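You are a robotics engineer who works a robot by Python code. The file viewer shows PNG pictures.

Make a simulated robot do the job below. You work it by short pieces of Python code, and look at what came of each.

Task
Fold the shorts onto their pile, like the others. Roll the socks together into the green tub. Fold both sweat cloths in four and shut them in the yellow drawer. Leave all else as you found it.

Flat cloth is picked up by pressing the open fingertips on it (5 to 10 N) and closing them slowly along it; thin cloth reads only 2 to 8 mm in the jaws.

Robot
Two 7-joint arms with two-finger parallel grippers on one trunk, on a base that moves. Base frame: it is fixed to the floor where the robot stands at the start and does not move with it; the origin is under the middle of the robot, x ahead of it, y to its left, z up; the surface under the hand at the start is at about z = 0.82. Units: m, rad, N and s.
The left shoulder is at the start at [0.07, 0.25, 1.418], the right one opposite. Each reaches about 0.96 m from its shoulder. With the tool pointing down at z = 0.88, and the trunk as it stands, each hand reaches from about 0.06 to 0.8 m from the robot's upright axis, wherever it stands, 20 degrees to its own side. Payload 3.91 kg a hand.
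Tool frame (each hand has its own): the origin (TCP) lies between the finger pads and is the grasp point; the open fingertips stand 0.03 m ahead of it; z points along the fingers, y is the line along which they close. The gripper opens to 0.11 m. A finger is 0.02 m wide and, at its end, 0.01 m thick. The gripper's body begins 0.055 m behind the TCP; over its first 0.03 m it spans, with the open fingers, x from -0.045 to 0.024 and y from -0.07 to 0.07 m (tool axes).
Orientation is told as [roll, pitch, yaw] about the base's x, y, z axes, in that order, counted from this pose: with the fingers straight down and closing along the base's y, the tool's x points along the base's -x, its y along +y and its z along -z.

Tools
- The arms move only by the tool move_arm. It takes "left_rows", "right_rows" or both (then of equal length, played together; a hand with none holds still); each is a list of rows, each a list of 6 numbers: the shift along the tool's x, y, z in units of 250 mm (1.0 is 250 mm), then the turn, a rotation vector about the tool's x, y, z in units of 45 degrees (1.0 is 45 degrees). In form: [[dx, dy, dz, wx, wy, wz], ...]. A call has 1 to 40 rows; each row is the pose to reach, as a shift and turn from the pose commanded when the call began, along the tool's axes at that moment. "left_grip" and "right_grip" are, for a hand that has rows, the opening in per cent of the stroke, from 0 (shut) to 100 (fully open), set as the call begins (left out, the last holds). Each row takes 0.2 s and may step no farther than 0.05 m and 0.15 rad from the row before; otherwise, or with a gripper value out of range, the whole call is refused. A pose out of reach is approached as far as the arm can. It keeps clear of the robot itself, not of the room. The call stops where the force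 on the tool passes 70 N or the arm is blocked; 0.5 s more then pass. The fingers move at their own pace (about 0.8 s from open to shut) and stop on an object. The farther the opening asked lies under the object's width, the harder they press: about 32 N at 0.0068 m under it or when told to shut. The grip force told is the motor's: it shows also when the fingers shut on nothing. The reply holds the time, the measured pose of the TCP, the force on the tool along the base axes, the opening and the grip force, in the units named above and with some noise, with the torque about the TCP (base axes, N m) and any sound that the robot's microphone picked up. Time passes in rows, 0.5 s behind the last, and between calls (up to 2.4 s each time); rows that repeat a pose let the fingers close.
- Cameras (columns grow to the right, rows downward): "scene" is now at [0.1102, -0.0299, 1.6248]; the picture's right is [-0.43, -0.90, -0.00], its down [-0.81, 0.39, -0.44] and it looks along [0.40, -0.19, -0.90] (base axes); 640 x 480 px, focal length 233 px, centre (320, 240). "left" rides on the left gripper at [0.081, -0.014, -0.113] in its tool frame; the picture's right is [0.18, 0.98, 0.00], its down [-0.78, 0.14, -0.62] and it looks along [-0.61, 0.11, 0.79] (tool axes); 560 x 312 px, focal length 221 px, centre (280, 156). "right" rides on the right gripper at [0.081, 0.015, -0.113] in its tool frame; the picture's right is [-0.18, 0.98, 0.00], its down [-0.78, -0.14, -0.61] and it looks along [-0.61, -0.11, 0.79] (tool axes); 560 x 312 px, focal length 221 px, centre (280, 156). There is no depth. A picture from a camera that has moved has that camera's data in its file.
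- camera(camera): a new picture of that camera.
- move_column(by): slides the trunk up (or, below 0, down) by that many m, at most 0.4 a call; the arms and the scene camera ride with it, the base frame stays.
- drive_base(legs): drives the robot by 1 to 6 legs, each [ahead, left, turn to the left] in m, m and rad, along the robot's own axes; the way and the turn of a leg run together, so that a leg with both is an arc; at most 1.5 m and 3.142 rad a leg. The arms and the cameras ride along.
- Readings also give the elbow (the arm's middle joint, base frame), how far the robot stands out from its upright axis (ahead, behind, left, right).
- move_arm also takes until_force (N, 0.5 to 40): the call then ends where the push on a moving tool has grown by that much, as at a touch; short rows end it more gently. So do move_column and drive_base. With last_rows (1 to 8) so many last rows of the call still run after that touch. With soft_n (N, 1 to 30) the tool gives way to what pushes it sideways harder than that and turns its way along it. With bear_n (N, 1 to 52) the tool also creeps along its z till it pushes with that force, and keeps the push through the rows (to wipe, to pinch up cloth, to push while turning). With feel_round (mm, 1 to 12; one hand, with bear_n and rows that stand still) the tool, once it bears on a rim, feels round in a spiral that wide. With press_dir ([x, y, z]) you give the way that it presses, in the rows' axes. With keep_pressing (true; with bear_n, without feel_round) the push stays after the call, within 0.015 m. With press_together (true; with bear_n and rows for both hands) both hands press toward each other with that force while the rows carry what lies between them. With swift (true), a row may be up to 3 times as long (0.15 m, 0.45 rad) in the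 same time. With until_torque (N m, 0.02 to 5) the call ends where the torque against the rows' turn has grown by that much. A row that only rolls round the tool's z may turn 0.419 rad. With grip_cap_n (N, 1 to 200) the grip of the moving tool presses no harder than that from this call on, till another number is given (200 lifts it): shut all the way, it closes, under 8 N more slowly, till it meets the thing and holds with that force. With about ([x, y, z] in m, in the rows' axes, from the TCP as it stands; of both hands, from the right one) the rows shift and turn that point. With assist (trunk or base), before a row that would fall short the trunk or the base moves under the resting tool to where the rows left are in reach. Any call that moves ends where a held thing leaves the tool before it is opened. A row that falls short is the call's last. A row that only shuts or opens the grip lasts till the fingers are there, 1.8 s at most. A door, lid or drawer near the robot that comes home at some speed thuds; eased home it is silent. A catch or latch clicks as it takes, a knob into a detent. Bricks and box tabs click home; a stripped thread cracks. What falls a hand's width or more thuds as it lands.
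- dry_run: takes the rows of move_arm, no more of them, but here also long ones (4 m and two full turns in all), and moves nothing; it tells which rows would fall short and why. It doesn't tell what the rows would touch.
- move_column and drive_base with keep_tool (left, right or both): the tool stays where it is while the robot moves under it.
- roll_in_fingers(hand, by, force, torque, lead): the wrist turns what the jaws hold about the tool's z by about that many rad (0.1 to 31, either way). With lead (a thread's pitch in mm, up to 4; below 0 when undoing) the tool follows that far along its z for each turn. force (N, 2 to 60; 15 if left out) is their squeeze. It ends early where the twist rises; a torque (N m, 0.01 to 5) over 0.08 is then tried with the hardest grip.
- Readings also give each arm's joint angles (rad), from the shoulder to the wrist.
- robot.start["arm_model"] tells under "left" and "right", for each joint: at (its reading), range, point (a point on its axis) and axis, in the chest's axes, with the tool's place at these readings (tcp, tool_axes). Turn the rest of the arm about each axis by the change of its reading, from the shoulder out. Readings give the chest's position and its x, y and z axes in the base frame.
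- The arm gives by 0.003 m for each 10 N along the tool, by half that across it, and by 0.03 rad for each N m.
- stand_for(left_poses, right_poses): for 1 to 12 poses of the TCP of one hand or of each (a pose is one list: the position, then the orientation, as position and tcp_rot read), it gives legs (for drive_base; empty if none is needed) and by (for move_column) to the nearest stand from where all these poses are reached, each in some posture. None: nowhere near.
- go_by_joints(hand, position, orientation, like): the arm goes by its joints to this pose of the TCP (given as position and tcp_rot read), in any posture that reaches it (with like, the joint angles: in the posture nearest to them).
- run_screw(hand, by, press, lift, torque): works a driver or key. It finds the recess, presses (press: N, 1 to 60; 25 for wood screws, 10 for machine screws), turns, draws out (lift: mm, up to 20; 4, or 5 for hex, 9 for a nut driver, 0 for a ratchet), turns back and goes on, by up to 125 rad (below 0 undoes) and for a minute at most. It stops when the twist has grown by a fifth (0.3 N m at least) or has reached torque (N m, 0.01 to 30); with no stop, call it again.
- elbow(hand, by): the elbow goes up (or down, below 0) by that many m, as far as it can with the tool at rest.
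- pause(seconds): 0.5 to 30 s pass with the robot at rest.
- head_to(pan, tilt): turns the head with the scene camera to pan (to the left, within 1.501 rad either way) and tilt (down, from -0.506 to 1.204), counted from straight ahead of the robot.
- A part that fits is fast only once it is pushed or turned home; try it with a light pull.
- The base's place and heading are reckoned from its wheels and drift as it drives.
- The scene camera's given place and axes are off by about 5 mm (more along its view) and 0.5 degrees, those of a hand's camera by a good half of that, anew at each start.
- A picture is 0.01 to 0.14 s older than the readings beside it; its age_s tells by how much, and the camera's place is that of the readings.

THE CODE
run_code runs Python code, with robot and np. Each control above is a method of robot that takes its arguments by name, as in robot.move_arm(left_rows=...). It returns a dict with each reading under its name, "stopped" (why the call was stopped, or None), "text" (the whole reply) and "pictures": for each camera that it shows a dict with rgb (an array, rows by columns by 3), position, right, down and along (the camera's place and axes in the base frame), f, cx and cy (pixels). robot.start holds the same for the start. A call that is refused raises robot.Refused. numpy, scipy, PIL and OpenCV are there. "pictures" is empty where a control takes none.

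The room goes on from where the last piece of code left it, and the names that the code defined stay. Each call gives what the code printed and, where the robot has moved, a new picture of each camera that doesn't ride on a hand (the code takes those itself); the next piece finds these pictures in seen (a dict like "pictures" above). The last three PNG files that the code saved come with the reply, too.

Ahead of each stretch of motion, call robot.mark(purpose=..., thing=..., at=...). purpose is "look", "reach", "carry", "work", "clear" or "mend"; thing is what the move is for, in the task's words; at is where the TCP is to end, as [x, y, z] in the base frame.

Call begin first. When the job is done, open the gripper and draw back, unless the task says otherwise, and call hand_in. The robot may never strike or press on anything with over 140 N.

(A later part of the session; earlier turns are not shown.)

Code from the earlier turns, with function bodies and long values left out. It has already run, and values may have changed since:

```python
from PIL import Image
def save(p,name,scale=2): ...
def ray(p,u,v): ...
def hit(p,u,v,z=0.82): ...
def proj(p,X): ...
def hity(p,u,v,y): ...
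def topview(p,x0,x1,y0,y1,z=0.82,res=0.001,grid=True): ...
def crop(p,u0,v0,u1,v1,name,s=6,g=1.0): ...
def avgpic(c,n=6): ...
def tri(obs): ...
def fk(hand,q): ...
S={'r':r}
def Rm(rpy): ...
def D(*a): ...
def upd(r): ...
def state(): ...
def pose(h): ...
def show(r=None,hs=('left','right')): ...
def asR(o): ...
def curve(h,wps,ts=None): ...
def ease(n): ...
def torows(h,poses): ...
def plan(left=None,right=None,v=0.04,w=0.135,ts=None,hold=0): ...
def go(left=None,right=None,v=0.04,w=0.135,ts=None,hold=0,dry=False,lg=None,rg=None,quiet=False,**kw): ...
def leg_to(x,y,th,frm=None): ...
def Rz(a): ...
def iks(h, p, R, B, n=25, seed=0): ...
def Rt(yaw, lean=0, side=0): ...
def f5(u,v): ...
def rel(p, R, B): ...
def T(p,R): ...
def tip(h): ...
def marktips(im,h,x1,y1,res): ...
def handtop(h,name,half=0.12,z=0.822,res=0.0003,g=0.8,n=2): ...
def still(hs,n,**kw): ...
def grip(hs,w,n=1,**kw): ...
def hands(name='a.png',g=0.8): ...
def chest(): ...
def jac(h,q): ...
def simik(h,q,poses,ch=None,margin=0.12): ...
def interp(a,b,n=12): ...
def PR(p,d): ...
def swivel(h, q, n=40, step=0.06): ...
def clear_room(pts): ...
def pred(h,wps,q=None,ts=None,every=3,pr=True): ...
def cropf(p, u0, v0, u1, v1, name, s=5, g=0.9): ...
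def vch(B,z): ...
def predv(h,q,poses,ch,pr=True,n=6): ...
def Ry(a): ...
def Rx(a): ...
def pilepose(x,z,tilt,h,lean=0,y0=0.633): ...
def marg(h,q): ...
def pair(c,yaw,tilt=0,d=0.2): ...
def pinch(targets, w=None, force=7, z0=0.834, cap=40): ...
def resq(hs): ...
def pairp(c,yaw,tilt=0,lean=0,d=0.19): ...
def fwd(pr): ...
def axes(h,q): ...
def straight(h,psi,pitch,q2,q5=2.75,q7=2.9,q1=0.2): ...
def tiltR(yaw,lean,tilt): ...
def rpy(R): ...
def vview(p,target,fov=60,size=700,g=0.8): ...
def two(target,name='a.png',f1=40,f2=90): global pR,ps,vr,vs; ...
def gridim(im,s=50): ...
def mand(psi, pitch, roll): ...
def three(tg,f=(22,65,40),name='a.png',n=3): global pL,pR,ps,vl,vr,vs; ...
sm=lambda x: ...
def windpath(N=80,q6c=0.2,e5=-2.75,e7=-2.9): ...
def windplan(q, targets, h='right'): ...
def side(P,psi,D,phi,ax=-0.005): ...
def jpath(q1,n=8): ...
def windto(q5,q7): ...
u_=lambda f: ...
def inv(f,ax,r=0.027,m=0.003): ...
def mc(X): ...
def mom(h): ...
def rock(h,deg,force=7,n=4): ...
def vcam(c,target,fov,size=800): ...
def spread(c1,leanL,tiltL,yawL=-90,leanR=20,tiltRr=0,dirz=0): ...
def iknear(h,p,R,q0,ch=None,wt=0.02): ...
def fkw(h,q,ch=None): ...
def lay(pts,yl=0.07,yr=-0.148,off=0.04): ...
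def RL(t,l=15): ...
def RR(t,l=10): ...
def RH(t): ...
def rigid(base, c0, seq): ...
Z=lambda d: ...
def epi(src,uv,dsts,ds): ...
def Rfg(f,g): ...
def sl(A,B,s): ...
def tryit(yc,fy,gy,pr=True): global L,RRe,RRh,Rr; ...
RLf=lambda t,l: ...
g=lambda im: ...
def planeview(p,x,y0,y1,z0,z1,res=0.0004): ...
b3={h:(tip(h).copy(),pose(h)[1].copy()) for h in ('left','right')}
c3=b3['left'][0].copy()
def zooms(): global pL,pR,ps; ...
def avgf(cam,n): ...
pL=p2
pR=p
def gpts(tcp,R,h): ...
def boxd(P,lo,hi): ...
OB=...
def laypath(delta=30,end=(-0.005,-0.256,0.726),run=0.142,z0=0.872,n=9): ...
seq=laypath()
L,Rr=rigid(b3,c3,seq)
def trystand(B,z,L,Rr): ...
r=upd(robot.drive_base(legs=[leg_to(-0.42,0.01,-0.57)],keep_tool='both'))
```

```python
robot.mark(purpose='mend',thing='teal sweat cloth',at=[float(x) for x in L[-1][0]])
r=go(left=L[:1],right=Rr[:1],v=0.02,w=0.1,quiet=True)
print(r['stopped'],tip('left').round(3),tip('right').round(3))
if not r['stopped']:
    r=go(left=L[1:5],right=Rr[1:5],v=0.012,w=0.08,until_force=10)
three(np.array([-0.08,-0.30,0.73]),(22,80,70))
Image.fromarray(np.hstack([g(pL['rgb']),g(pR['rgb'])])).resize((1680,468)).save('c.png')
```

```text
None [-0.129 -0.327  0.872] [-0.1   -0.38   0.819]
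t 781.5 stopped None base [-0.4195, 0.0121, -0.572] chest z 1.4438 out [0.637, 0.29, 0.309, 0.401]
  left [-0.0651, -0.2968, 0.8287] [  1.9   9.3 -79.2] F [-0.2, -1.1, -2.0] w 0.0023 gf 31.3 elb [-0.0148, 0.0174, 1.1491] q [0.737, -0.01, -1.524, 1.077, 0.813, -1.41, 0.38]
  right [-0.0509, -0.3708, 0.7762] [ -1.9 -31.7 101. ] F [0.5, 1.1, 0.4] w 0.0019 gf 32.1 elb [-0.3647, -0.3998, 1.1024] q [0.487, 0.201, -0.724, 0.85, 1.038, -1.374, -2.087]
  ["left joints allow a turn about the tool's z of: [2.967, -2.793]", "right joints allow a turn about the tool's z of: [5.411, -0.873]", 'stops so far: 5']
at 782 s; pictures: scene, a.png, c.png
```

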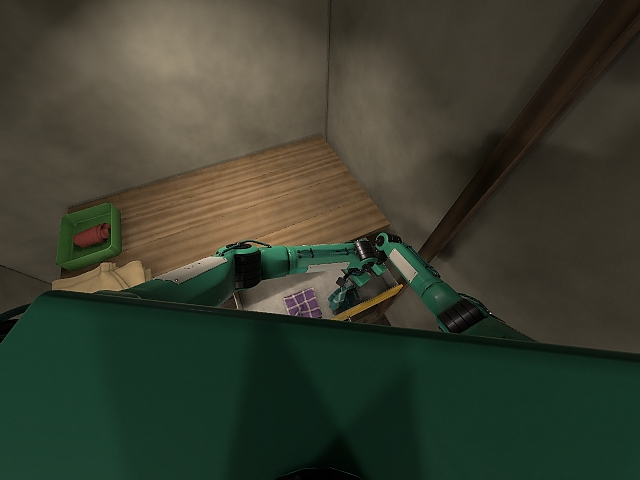

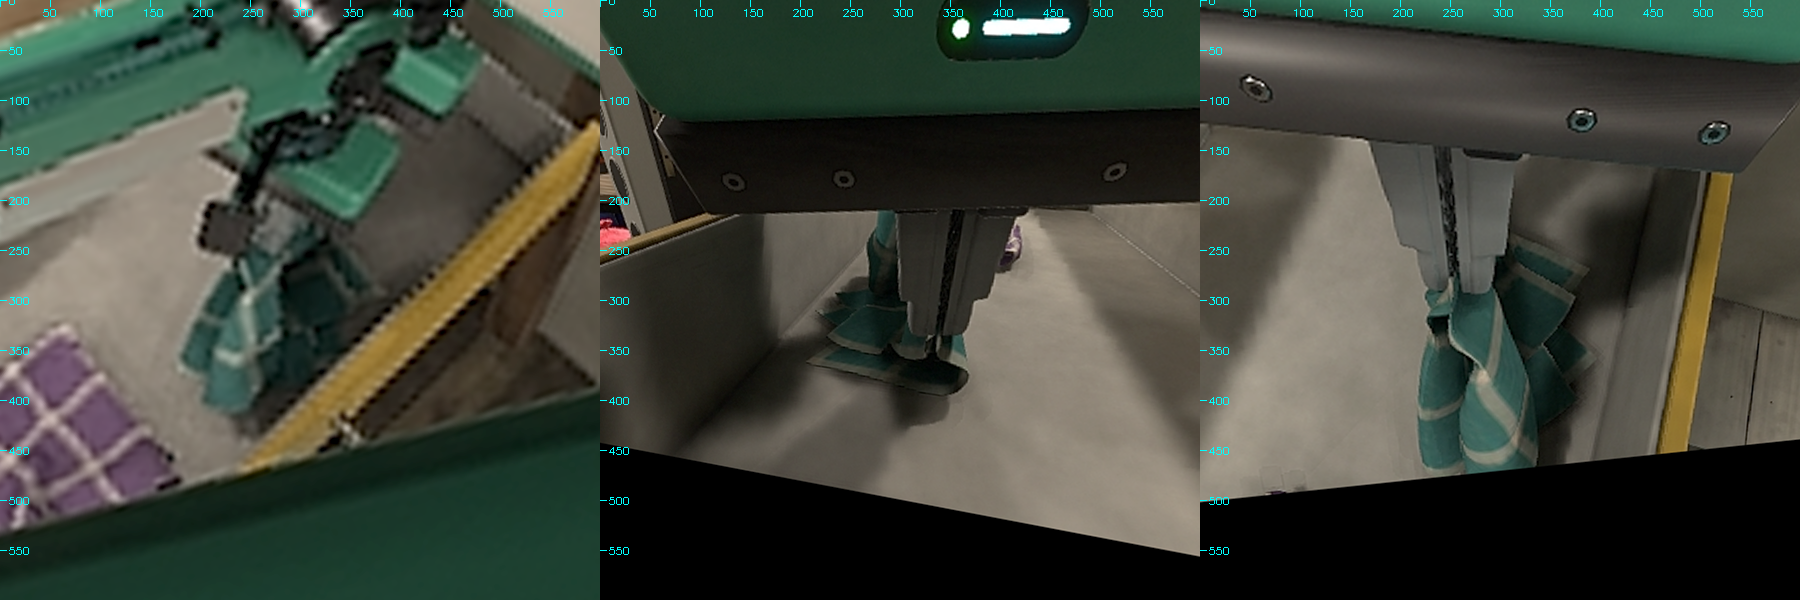

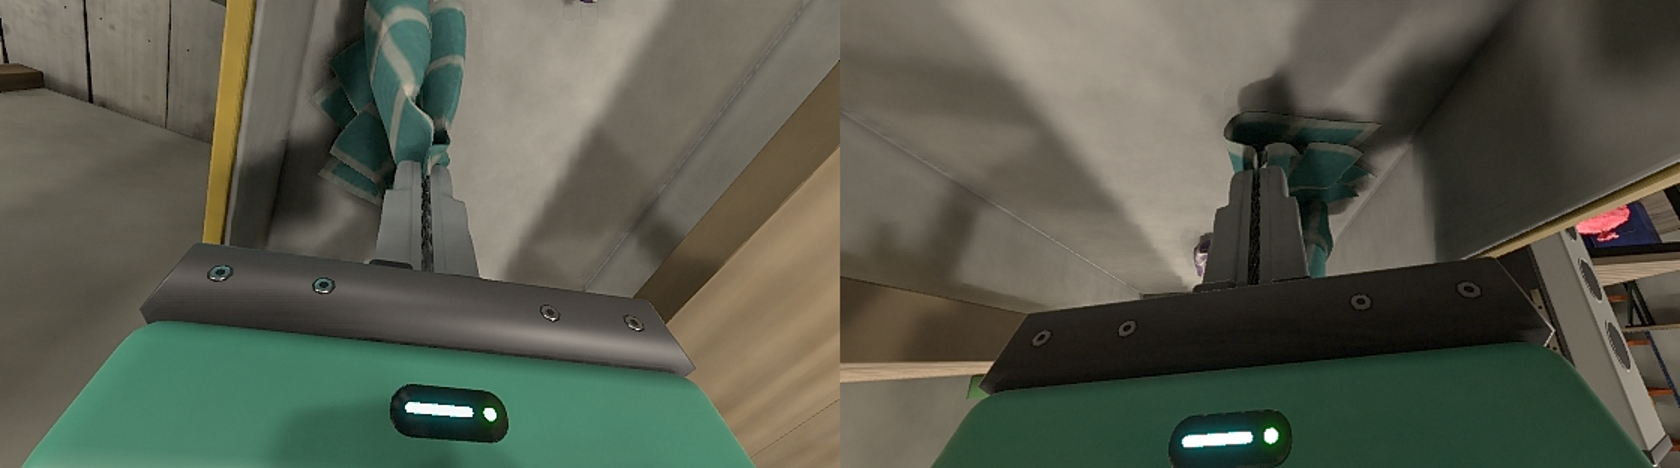

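```python
pL=avgpic('left',3); pR=avgpic('right',3)
g2=lambda im:(255*np.clip(im/180.,0,1)**0.65).astype(np.uint8)
a=topview(pL,-0.18,0.02,-0.42,-0.20,z=0.707,res=0.0003); b=topview(pR,-0.18,0.02,-0.42,-0.20,z=0.707,res=0.0003)
Image.fromarray(np.hstack([g2(a),g2(b)])).save('a.png')
```

```text
at 782 s; pictures: a.png
```

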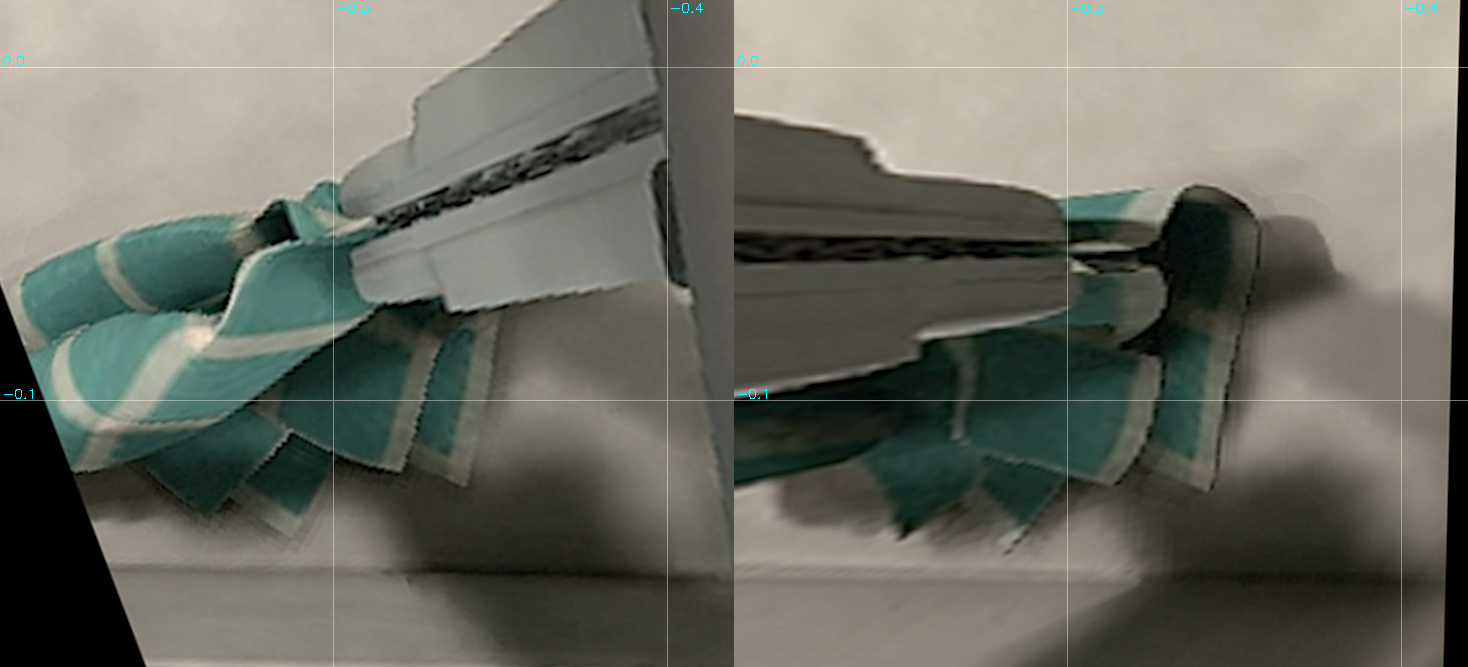

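```python
import linecache,re
ks=sorted([k for k in linecache.cache if re.match(r'code\d+$',k)],key=lambda s:int(s[4:]))
print(ks[0],ks[-1],len(ks))
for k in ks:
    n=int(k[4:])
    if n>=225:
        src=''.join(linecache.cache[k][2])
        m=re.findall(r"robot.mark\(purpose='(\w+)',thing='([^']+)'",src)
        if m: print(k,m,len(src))
```

```text
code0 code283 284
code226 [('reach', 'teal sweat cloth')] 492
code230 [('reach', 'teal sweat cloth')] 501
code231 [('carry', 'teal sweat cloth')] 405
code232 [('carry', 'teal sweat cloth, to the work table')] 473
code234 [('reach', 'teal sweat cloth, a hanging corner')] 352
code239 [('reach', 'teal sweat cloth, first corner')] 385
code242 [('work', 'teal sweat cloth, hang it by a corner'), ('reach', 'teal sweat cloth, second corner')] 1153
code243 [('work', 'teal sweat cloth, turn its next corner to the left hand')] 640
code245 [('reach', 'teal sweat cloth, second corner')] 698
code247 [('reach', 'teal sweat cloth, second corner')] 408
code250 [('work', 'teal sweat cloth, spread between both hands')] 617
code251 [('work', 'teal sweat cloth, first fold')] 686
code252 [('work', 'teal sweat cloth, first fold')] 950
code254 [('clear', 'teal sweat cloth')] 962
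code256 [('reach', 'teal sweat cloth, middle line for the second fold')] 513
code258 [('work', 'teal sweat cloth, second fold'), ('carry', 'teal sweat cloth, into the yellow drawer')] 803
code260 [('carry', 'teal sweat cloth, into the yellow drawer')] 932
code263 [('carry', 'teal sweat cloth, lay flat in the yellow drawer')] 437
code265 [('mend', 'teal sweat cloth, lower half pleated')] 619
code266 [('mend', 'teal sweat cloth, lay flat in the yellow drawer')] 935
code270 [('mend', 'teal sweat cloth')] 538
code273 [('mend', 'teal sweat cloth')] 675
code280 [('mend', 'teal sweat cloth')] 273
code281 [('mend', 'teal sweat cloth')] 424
at 782 s; pictures: none, as the robot has not moved
```

```python
Bn=np.array([-0.335,0.03,0.0]); B0=np.array(S['r']['robot x, y, heading'])
def tonow(p,R):
    M=Rz(B0[2]-Bn[2]); q=M@(np.array(p,float)-[Bn[0],Bn[1],0])+[B0[0],B0[1],0]; return q,M@R
seq=[((-0.07,-0.29,0.88),Z(8)@Rx(20)),((-0.04,-0.25,0.98),Z(0)@Rx(5)),((0.0,-0.21,1.07),Z(-12)@Rx(0))]
L,Rr=rigid(b3,c3,seq)
oL=pred('left',L,every=8); oR=pred('right',Rr,every=8)
ch=chest()
pl_,Rl_=tonow((0.16,0.17,1.03),Rt(-62,62)); pr_,Rr_=tonow((0.21,0.0,1.16),Rt(0,15)); print(pl_,pr_)
L2=[T(L[-1][0]+0.03*L[-1][1][:,2]+[0.012,0.04,0.012],Rt(-102,28)),T(pl_+[-0.01,-0.005,0.035],Rt(-98,48)),T(pl_,Rl_)]
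tr2=Rr[-1][0]+0.03*Rr[-1][1][:,2]
R2=[T(tr2+[0.0,0,0.03],Rt(62,0)),T((tr2+pr_)/2+[0,0,0.02],Rt(18,7)),T(pr_,Rr_)]
predv('left',oL[-1][0],[L[-1]]+L2,ch); predv('right',oR[-1][0],[Rr[-1]]+R2,ch)
go(left=L,right=Rr,dry=True)
```

```text
left [-0.068 -0.296  0.847] q [ 0.75  0.02 -1.52  1.17  0.8  -1.42  0.41] elb [0.   0.03 1.15] gap 0.260 err 0.000 0.000
   left [-0.005 -0.204  1.086] q [ 0.94  0.62 -1.39  2.08  0.91 -1.27  0.19] elb [0.13 0.22 1.25] gap 0.447 err 0.000 0.000
   left [ 0.001 -0.198  1.098] q [ 0.96  0.65 -1.37  2.09  0.95 -1.26  0.15] elb [0.13 0.22 1.26] gap 0.454 err 0.000 0.000
   right [-0.054 -0.371  0.794] q [ 0.46  0.25 -0.73  0.98  1.01 -1.39 -2.01] elb [-0.38 -0.41  1.1 ] gap 0.115 err 0.000 0.000
   right [-0.029 -0.305  1.057] q [ 0.55  0.28 -0.84  1.84  0.64 -1.9  -1.01] elb [-0.36 -0.44  1.12] gap 0.119 err 0.000 0.000
   right [-0.019 -0.287  1.093] q [ 0.73  0.31 -1.01  1.86  0.78 -1.9  -0.75] elb [-0.33 -0.47  1.16] gap 0.085 err 0.000 0.000
[ 0.0725 -0.1381  1.03  ] [ 0.0225 -0.3081  1.16  ]
   left [ 0.015 -0.156  1.108] q [ 0.91  0.82 -1.32  2.17  1.03 -1.13  0.09] elb [0.12 0.29 1.27] mingap 0.464 err 0.000 0.000
   left [ 0.066 -0.121  1.085] q [ 0.73  1.04 -1.27  2.1   1.12 -0.57 -0.17] elb [0.09 0.38 1.28] mingap 0.527 err 0.000 0.000
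   left [ 0.075 -0.112  1.044] q [ 0.69  1.06 -1.41  1.98  1.45 -0.13 -0.57] elb [0.08 0.39 1.28] mingap 0.606 err 0.000 0.000
   right [-0.017 -0.288  1.123] q [ 0.88  0.34 -1.11  1.85  0.98 -1.89 -0.4 ] elb [-0.3  -0.5   1.21] mingap 0.055 err 0.000 0.000
   right [-0.001 -0.299  1.161] q [ 0.87  0.34 -0.99  1.89  0.94 -1.89  0.32] elb [-0.3 -0.5  1.2] mingap 0.055 err 0.000 0.000
   right [ 0.016 -0.304  1.189] q [ 0.99  0.33 -1.1   1.92  0.83 -1.9   1.27] elb [-0.28 -0.51  1.24] mingap 0.045 err 0.000 0.000
11 rows: every row is in reach
at 782 s; pictures: scene
```

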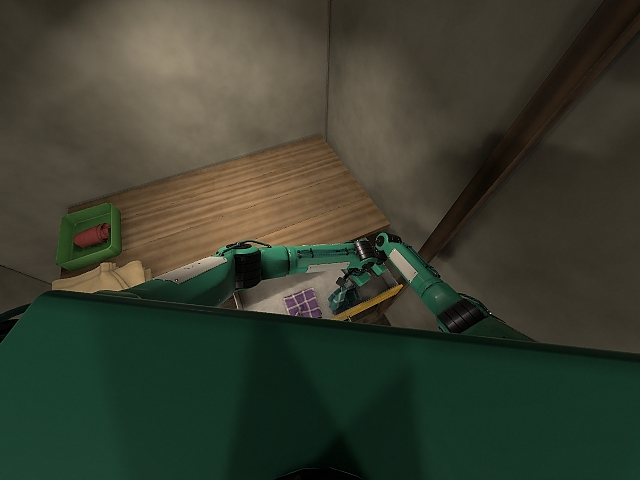

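```python
seq=[((-0.07,-0.29,0.88),Z(8)@Rx(20)),((-0.045,-0.255,0.96),Z(0)@Rx(5)),((-0.015,-0.22,1.025),Ry(-8)@Z(-12))]
L,Rr=rigid(b3,c3,seq)
oR=pred('right',Rr,every=30)
if min(clear_room(a[1]) for a in oR)>0.06:
    robot.mark(purpose='mend',thing='teal sweat cloth, lift it out to fold it anew',at=[float(x) for x in Rr[-1][0]])
    r=go(left=L,right=Rr,v=0.03,w=0.12)
    if not r['stopped']:
        robot.mark(purpose='mend',thing='teal sweat cloth, back to the work table',at=[0.16,0.0,1.05])
        r=upd(robot.drive_base(legs=[leg_to(*Bn)])); show(r,('left','right'))
print(tip('left'),tip('right'))
```

```text
right [-0.054 -0.372  0.796] q [ 0.45  0.25 -0.73  0.99  1.01 -1.39 -2.  ] elb [-0.38 -0.41  1.1 ] gap 0.116 err 0.000 0.000
   right [-0.037 -0.297  1.045] q [ 0.44  0.28 -0.81  1.92  0.47 -1.81 -0.97] elb [-0.4  -0.42  1.1 ] gap 0.138 err 0.000 0.000
t 785.0 stopped None base [-0.4195, 0.0121, -0.572] chest z 1.4452 out [0.541, 0.29, 0.522, 0.422]
  left [-0.0159, -0.2092, 1.0532] [  11.2  -20.5 -107.2] F [0.1, 0.1, -0.9] w 0.0023 gf 31.7 elb [0.1138, 0.2063, 1.2362] q [0.915, 0.579, -1.478, 2.072, 0.696, -1.274, 0.23]
  right [-0.0357, -0.2957, 1.0464] [-10.6  -2.1  76.4] F [0.4, 0.8, 0.1] w 0.0019 gf 31.9 elb [-0.3988, -0.4142, 1.0978] q [0.44, 0.276, -0.81, 1.922, 0.468, -1.817, -0.97]
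  ["left joints allow a turn about the tool's z of: [2.967, -2.618]", "right joints allow a turn about the tool's z of: [1.92, -2.967]", 'stops so far: 5']
t 787.7 stopped None base [-0.3327, 0.0283, -0.016] chest z 1.4437 out [0.54, 0.29, 0.523, 0.422]
  left [0.1254, 0.0556, 1.0524] [ 11.2 -20.5 -75.4] F [-0.6, -0.1, -0.5] w 0.0023 gf 31.7 elb [0.0208, 0.4749, 1.2354] q [0.915, 0.579, -1.48, 2.07, 0.698, -1.272, 0.23]
  right [0.1531, -0.0291, 1.046] [-10.5  -2.2 108.4] F [-0.1, -0.8, 0.3] w 0.0019 gf 31.5 elb [-0.0902, -0.3201, 1.098] q [0.44, 0.276, -0.81, 1.923, 0.468, -1.817, -0.969]
  ['stops so far: 5']
[0.1336 0.0471 1.0248] [ 0.158  -0.0263  1.0165]
at 788 s; pictures: scene
```

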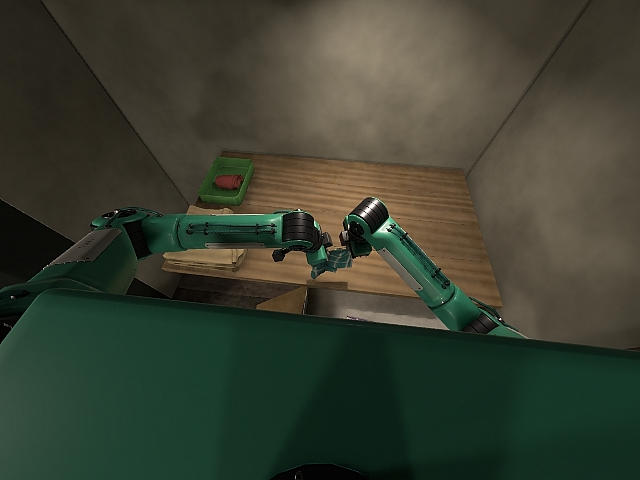

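```python
b4={h:(tip(h).copy(),pose(h)[1].copy()) for h in ('left','right')}; c4=b4['right'][0].copy()
L,Rr=rigid(b4,c4,[((0.2,-0.015,1.11),Ry(-10)@Z(-10))])
oL=pred('left',L,every=30); oR=pred('right',Rr,every=30); ch=chest()
tl2=L[-1][0]+0.03*L[-1][1][:,2]
L2=[T(tl2+[-0.012,0.04,0.012],L[-1][1]),T((0.155,0.16,1.085),Rt(-68,48)),T((0.15,0.165,1.04),Rt(-58,64))]
R2=[T((0.205,-0.015,1.135),Ry(-20)@Rt(82,0)),T((0.21,-0.01,1.155),Ry(-22)@Rt(42,0)),T((0.215,0.0,1.165),Rt(0,24))]
a=predv('left',oL[-1][0],[L[-1]]+L2,ch); b=predv('right',oR[-1][0],[Rr[-1]]+R2,ch)
if min(clear_room(x[1]) for x in oR+b)>0.06 and max(x[2] for x in a+b)<0.003:
    robot.mark(purpose='mend',thing='teal sweat cloth, let it fall open',at=[float(x) for x in R2[-1][0]])
    r=go(left=L,right=Rr,v=0.035,quiet=True)
    r=grip(('left',),0.035,n=1,grip_cap_n=200)
    robot.mark(purpose='reach',thing='teal sweat cloth, a hanging corner',at=[float(x) for x in L2[-1][0]])
    r=go(left=L2,right=R2,v=0.03,w=0.12,hold=3)
three(np.array([0.215,0.0,1.03]),f=(30,70,80))
```

```text
left [0.142 0.061 1.082] q [ 0.97  0.6  -1.46  2.09  0.73 -1.27  0.16] elb [0.03 0.48 1.25] gap 0.697 err 0.000 0.000
   left [0.176 0.071 1.142] q [ 1.09  0.64 -1.43  2.11  0.8  -1.25  0.01] elb [0.04 0.5  1.29] gap 0.713 err 0.000 0.000
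   right [ 0.165 -0.025  1.077] q [ 0.47  0.25 -0.79  1.95  0.44 -1.85 -0.92] elb [-0.08 -0.31  1.1 ] gap 0.204 err 0.000 0.000
   right [ 0.19  -0.017  1.138] q [ 0.58  0.23 -0.81  1.99  0.4  -1.91 -0.78] elb [-0.04 -0.3   1.12] gap 0.215 err 0.000 0.000
   left [0.164 0.111 1.154] q [ 1.09  0.76 -1.41  2.2   0.84 -1.23 -0.02] elb [0.02 0.54 1.3 ] mingap 0.720 err 0.000 0.000
   left [0.147 0.181 1.105] q [ 0.85  1.08 -1.35  2.12  1.23 -0.56 -0.23] elb [-0.1   0.62  1.31] mingap 0.777 err 0.000 0.000
   left [0.136 0.188 1.053] q [ 0.47  1.07 -1.2   2.05  0.86 -0.15 -0.02] elb [-0.15  0.62  1.26] mingap 0.896 err 0.000 0.000
   right [ 0.195 -0.015  1.163] q [ 0.83  0.32 -1.02  1.98  0.61 -1.9  -0.27] elb [ 0.02 -0.34  1.19] mingap 0.193 err 0.000 0.000
   right [ 0.199 -0.01   1.183] q [ 0.89  0.33 -1.06  1.99  0.64 -1.9   0.47] elb [ 0.04 -0.34  1.21] mingap 0.193 err 0.000 0.000
   right [0.203 0.    1.192] q [ 0.92  0.31 -1.08  1.98  0.62 -1.9   1.22] elb [ 0.05 -0.33  1.22] mingap 0.198 err 0.000 0.000
t 795.1 stopped None base [-0.3327, 0.0283, -0.016] chest z 1.4434 out [0.557, 0.29, 0.674, 0.391]
  left [0.1347, 0.1843, 1.0558] [ -0.5 -63.7 -57.8] F [0.5, 0.5, -0.3] w 0.0351 gf 0.0 elb [-0.1609, 0.6146, 1.2638] q [0.457, 1.072, -1.176, 2.063, 0.871, -0.164, -0.037]
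  right [0.2007, -0.0018, 1.1937] [ -0.5 -24.1   0.3] F [0.5, -0.5, -0.4] w 0.0019 gf 31.9 elb [0.0104, -0.2929, 1.1645] q [0.754, 0.204, -0.895, 1.995, 0.428, -2.014, 1.028]
  ["left joints allow a turn about the tool's z of: [5.411, -4.189]", "right joints allow a turn about the tool's z of: [1.92, -4.887]", 'stops so far: 5']
at 796 s; pictures: scene, a.png
```

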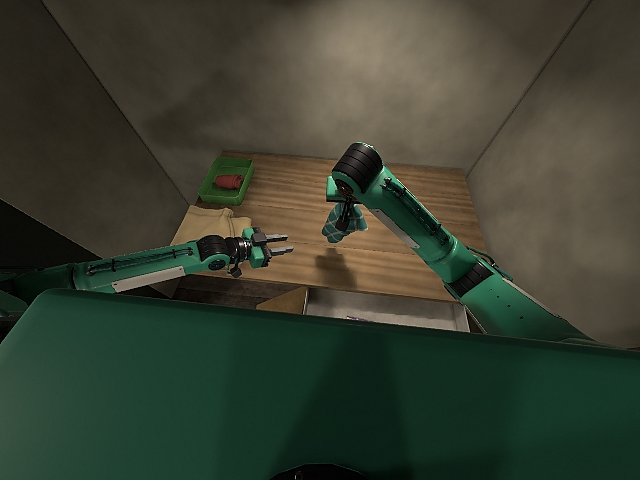

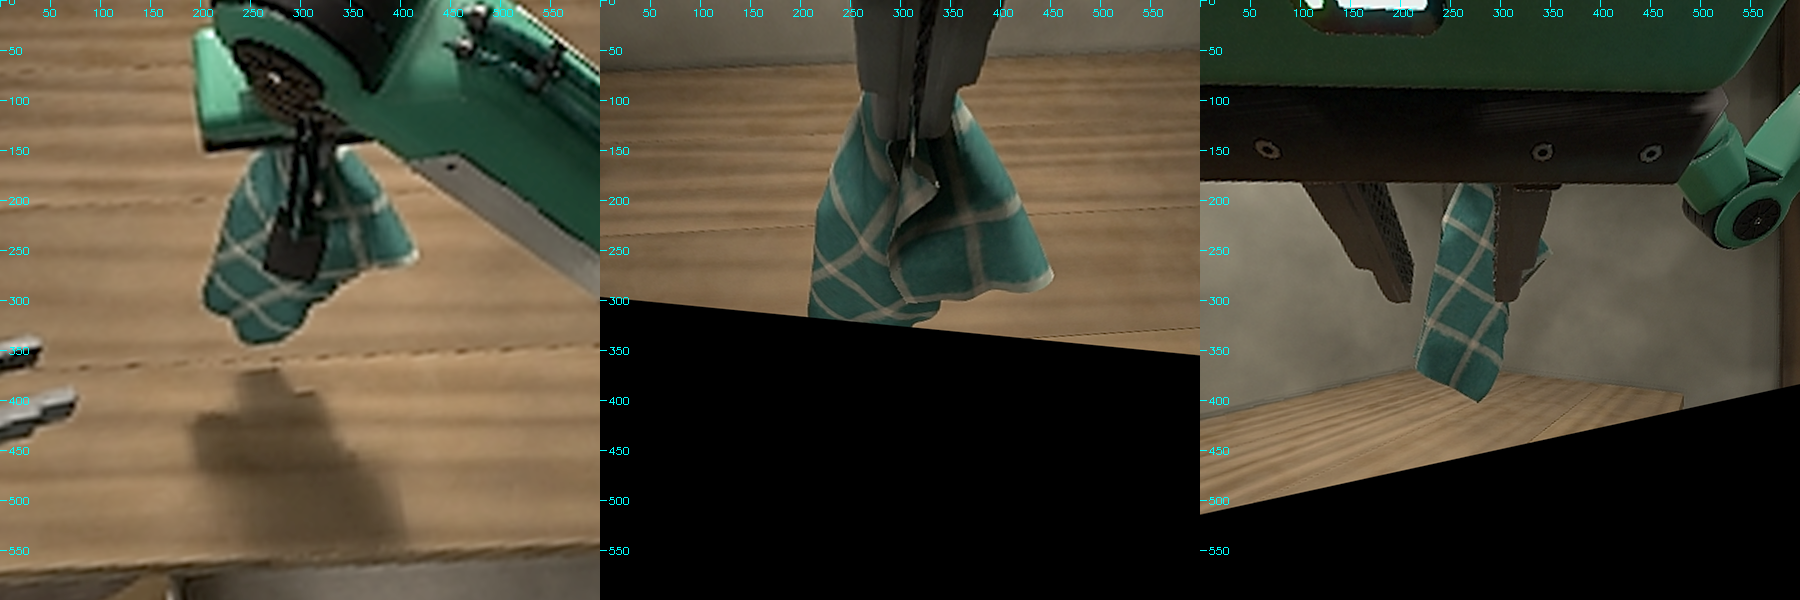

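```python
ps=avgpic('scene',6); pL=avgpic('left',4); pR=avgpic('right',4)
o,d=ray(ps,100,118); print('edge on far wall',(o+d*(0.86-o[0])/d[0]).round(2))
tg=np.array([0.215,0.0,1.04])
vl=vview(pL,tg,55,size=900,g=0.55); vr=vview(pR,tg+[0.02,0,0.03],50,size=900,g=0.55); vs=vview(ps,tg,20,size=900,g=0.6)
Image.fromarray(np.hstack([gridim(vl['rgb']),gridim(vr['rgb'])])).save('a.png')
Image.fromarray(gridim(vs['rgb'])).save('b.png')
print(tip('right'),pL['position'],pR['position'])
```

```text
edge on far wall [0.86 1.26 0.98]
[ 0.213  -0.002   1.1663] [0.0485 0.2932 1.0324] [0.0808 0.0118 1.2632]
at 796 s; pictures: a.png, b.png
```

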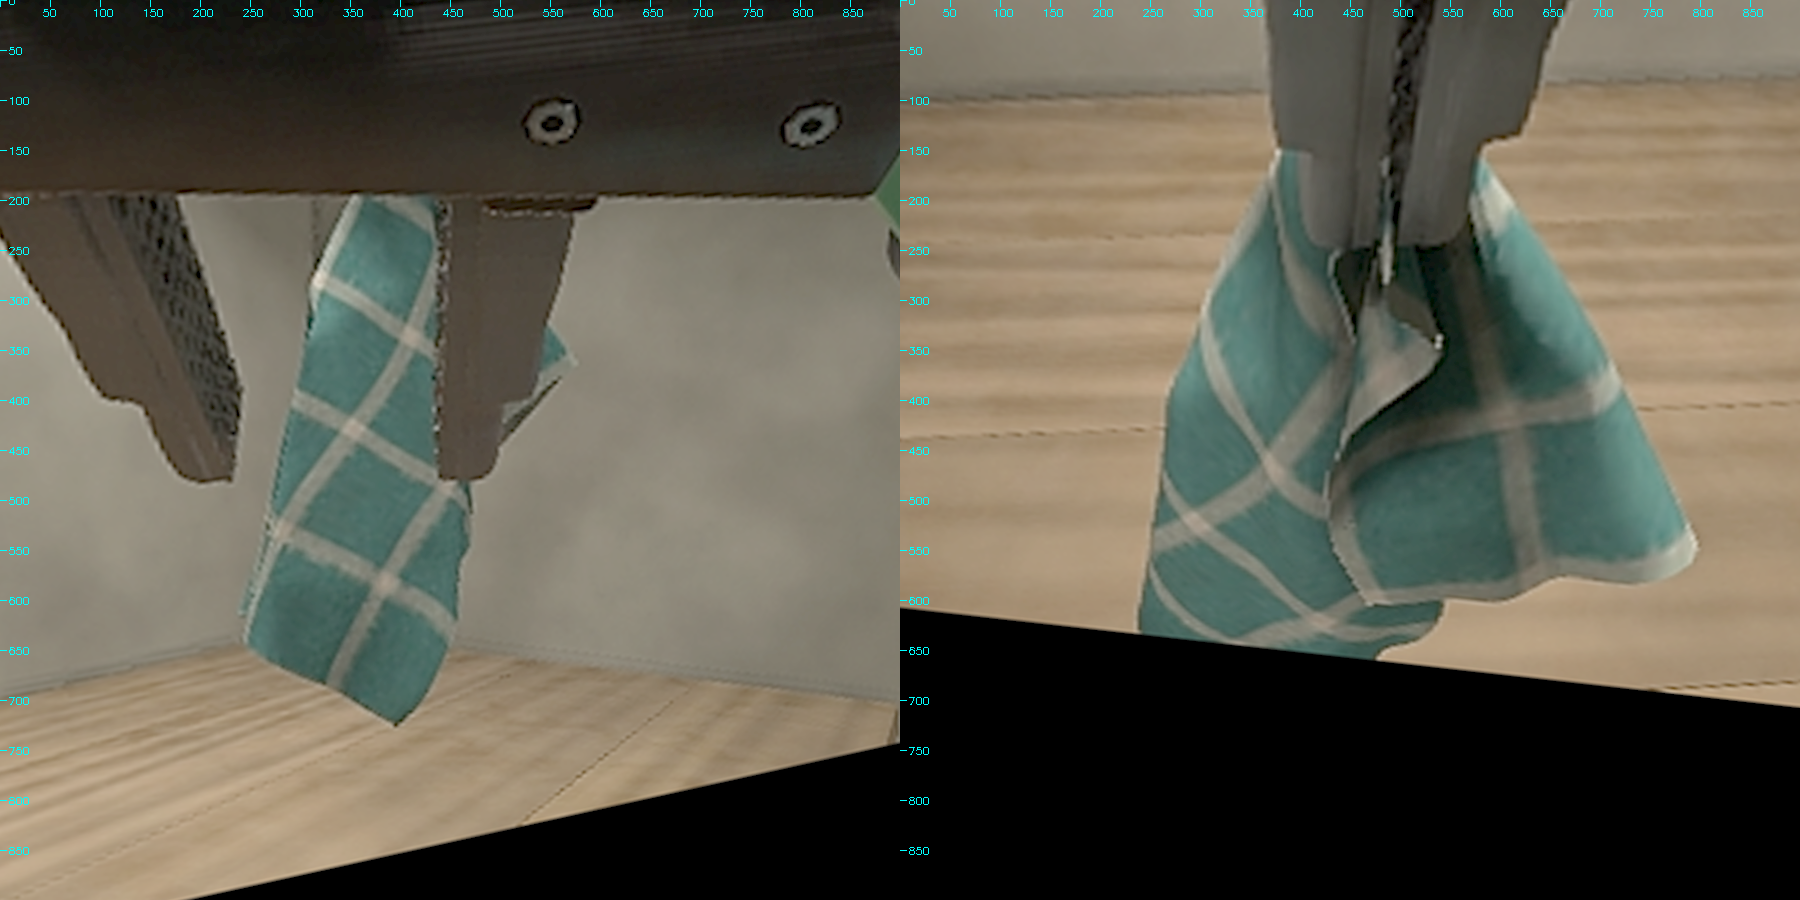

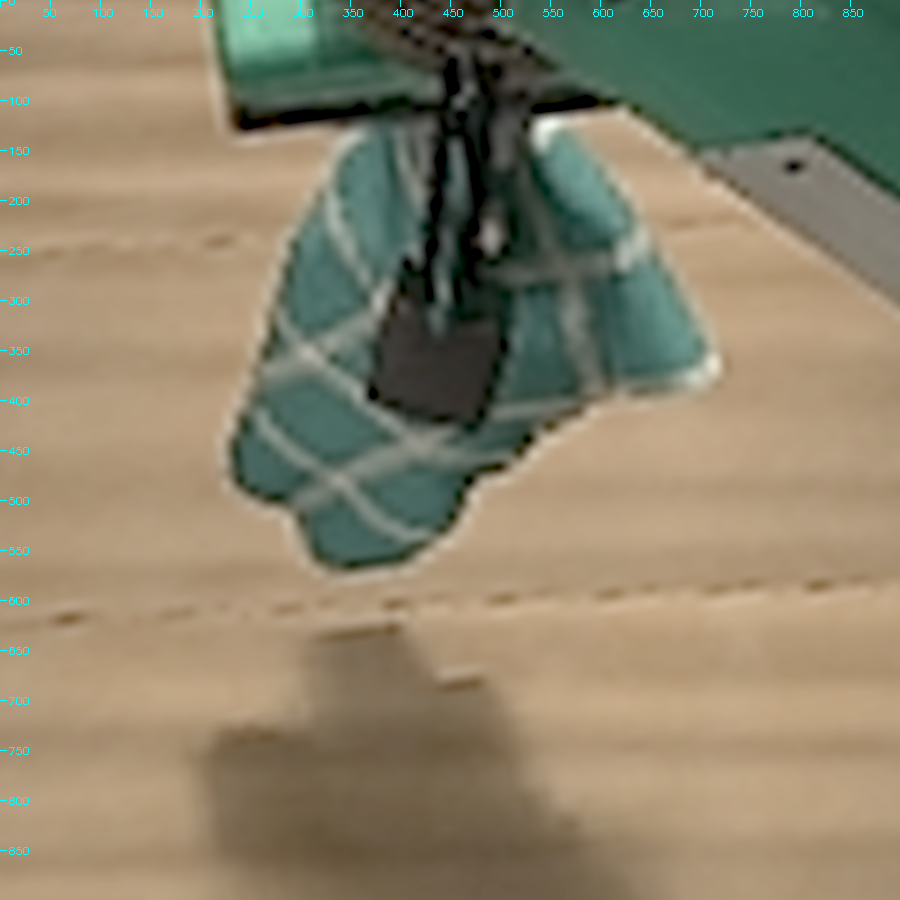

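```python
tr=tip('right')
for nm,uv in dict(corner=(395,725),far=(245,645),side=(455,640),x1=(385,585),x2=(280,535)).items():
    o,d=ray(vl,*uv); d=d/np.linalg.norm(d)
    print(nm,[((o+d*t).round(3).tolist(),round(float(np.linalg.norm(o+d*t-tr)),3),proj(vs,o+d*t).round(0).tolist()) for t in (0.31,0.33,0.35,0.37)])
im,o,d=epi(vl,(395,725),[vs],np.arange(0.29,0.39,0.02)); im2,o,d=epi(vl,(245,645),[vs],np.arange(0.29,0.39,0.02))
Image.fromarray(np.hstack([im,im2])).save('a.png')
```

```text
corner [([0.211, 0.044, 0.945], 0.226, [314.0, 634.0]), ([0.222, 0.028, 0.94], 0.229, [362.0, 612.0]), ([0.232, 0.012, 0.934], 0.234, [409.0, 590.0]), ([0.243, -0.004, 0.928], 0.24, [455.0, 569.0])]
far [([0.255, 0.07, 0.973], 0.211, [223.0, 480.0]), ([0.269, 0.056, 0.969], 0.213, [267.0, 450.0]), ([0.282, 0.042, 0.965], 0.217, [309.0, 421.0]), ([0.295, 0.027, 0.961], 0.223, [350.0, 392.0])]
side [([0.197, 0.028, 0.973], 0.197, [366.0, 626.0]), ([0.207, 0.011, 0.969], 0.198, [418.0, 602.0]), ([0.216, -0.006, 0.965], 0.201, [470.0, 578.0]), ([0.226, -0.024, 0.961], 0.207, [520.0, 556.0])]
x1 [([0.22, 0.038, 0.992], 0.179, [326.0, 534.0]), ([0.231, 0.022, 0.989], 0.18, [377.0, 505.0]), ([0.242, 0.005, 0.986], 0.182, [427.0, 477.0]), ([0.253, -0.011, 0.984], 0.187, [475.0, 450.0])]
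x2 [([0.25, 0.059, 1.009], 0.172, [252.0, 426.0]), ([0.263, 0.044, 1.008], 0.172, [299.0, 391.0]), ([0.276, 0.029, 1.006], 0.175, [345.0, 358.0]), ([0.289, 0.013, 1.005], 0.179, [389.0, 325.0])]
at 796 s; pictures: a.png
```

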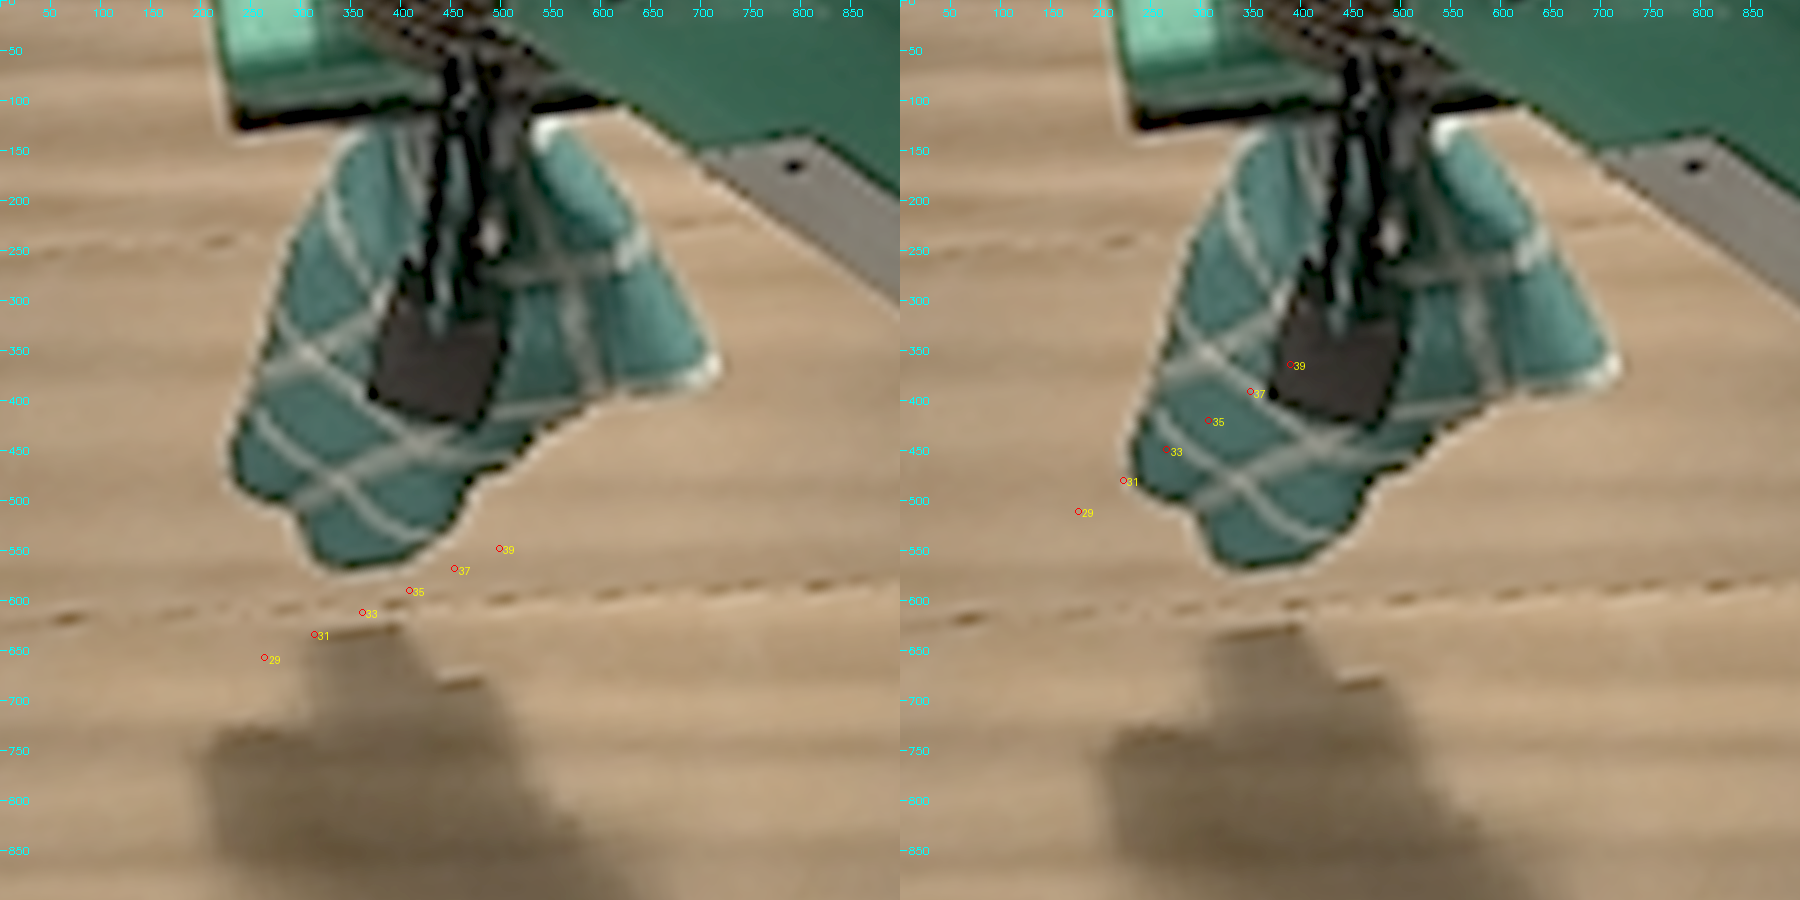

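```python
R2=[T((0.218,-0.005,1.20),Ry(-27)@Rt(-40,0)),T((0.225,-0.01,1.235),Ry(-32)@Rt(-88,0))]
Cexp=np.array([0.265,-0.008,1.013]); Rg=Rt(-38,112); zf=Rg[:,2]
L2=[T((0.165,0.115,1.015),Rt(-48,88)),T(Cexp+[0,0,0.012]-0.065*zf,Rg)]
oR=pred('right',R2,every=6); oL=pred('left',L2+[T(Cexp+[0,0,0.012]+0.02*zf,Rg)],every=5)
print('table gap',min(boxd(gpts(*w,'left'),*OB['table']) for w in L2)); print(oL[-1][1].round(3))
go(left=L2,right=R2,dry=True)
```

```text
right [ 0.201 -0.002  1.197] q [ 0.86  0.28 -1.01  2.    0.56 -1.95  1.22] elb [ 0.04 -0.32  1.2 ] gap 0.215 err 0.000 0.000
   right [ 0.205 -0.006  1.233] q [ 1.03  0.35 -1.12  2.04  0.68 -1.89  2.14] elb [ 0.07 -0.34  1.26] gap 0.203 err 0.000 0.000
   right [ 0.209 -0.01   1.26 ] q [ 1.11  0.37 -1.14  2.07  0.69 -1.89  2.85] elb [ 0.08 -0.35  1.28] gap 0.201 err 0.000 0.000
   left [0.135 0.18  1.049] q [ 0.36  1.03 -1.1   2.04  0.8  -0.11 -0.02] elb [-0.17  0.61  1.24] gap 0.907 err 0.000 0.000
   left [0.17  0.084 0.995] q [ 0.09  0.49 -0.89  1.57  0.55  0.54 -0.16] elb [-0.21  0.45  1.09] gap 0.787 err 0.000 0.000
   left [ 0.258 -0.002  1.021] q [ 0.28  0.21 -0.89  1.27  0.53  0.66 -0.17] elb [-0.14  0.35  1.07] gap 0.686 err 0.000 0.000
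table gap 0.024089759680792855
[[-0.259  0.204  1.443]
 [-0.258  0.28   1.443]
 [-0.226  0.304  1.33 ]
 [-0.137  0.347  1.067]
 [-0.055  0.275  1.017]
 [ 0.119  0.106  0.95 ]
 [ 0.159  0.075  0.971]]
13 rows: every row is in reach
at 796 s; pictures: scene
```

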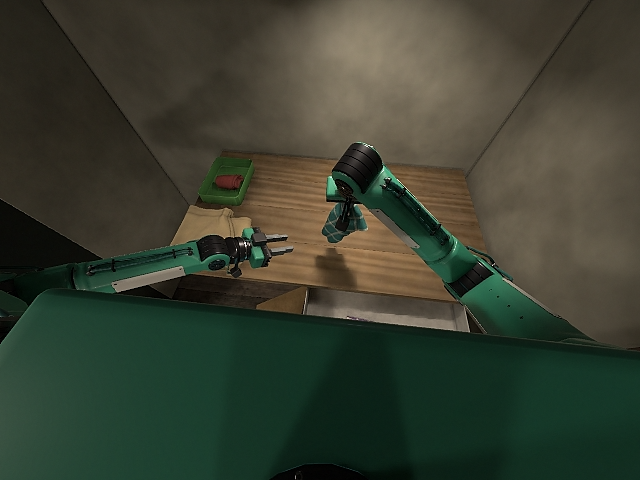

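```python
R2=[T((0.218,-0.005,1.205),Ry(-27)@Rt(-40,0)),T((0.225,-0.01,1.245),Ry(-32)@Rt(-88,0))]
Cexp=np.array([0.265,-0.008,1.023])
L2=[T((0.16,0.12,1.025),Rt(-48,88)),T(Cexp+[0,0,0.012]-0.075*zf,Rg)]
robot.mark(purpose='reach',thing='teal sweat cloth, first corner',at=[float(x) for x in T(Cexp+[0,0,0.012]+0.02*zf,Rg)[0]])
r=go(left=L2,right=R2,v=0.03,w=0.11,lg=0.035,hold=3)
def look(tg,hs='left',fo=50):
    global ps,pL,pR,vl,vr,vs
    pL=avgpic('left',5); pR=avgpic('right',3); ps=avgpic('scene',6)
    vl=vview(pL,tg,fo if hs=='left' else 40,size=900,g=0.5); vr=vview(pR,tg,fo if hs=='right' else 40,size=900,g=0.55); vs=vview(ps,tg,16,size=900,g=0.6)
    Image.fromarray(np.hstack([gridim((vl if hs=='left' else vr)['rgb']),gridim(vs['rgb'])])).save('a.png')
    Image.fromarray(gridim((vr if hs=='left' else vl)['rgb'])).save('b.png')
look(Cexp+[0,0,0.02],'left',55)
```

```text
t 800.5 stopped None base [-0.3327, 0.0283, -0.016] chest z 1.4436 out [0.57, 0.29, 0.462, 0.417]
  left [0.189, 0.052, 0.9969] [-179.9  -67.8  141.9] F [-0.8, -0.9, -0.4] w 0.0351 gf 0.1 elb [-0.2011, 0.3989, 1.067] q [0.129, 0.354, -0.888, 1.408, 0.522, 0.744, -0.183]
  right [0.2091, -0.0102, 1.2694] [ 31.9  -0.7 -88.5] F [-0.2, -0.2, -0.1] w 0.0021 gf 31.2 elb [0.0564, -0.32, 1.2321] q [0.967, 0.271, -0.967, 2.068, 0.55, -2.019, 2.7]
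  ["left joints allow a turn about the tool's z of: [3.665, -3.491]", "right joints allow a turn about the tool's z of: [0.175, -6.283]", 'stops so far: 5']
at 802 s; pictures: scene, a.png, b.png
```

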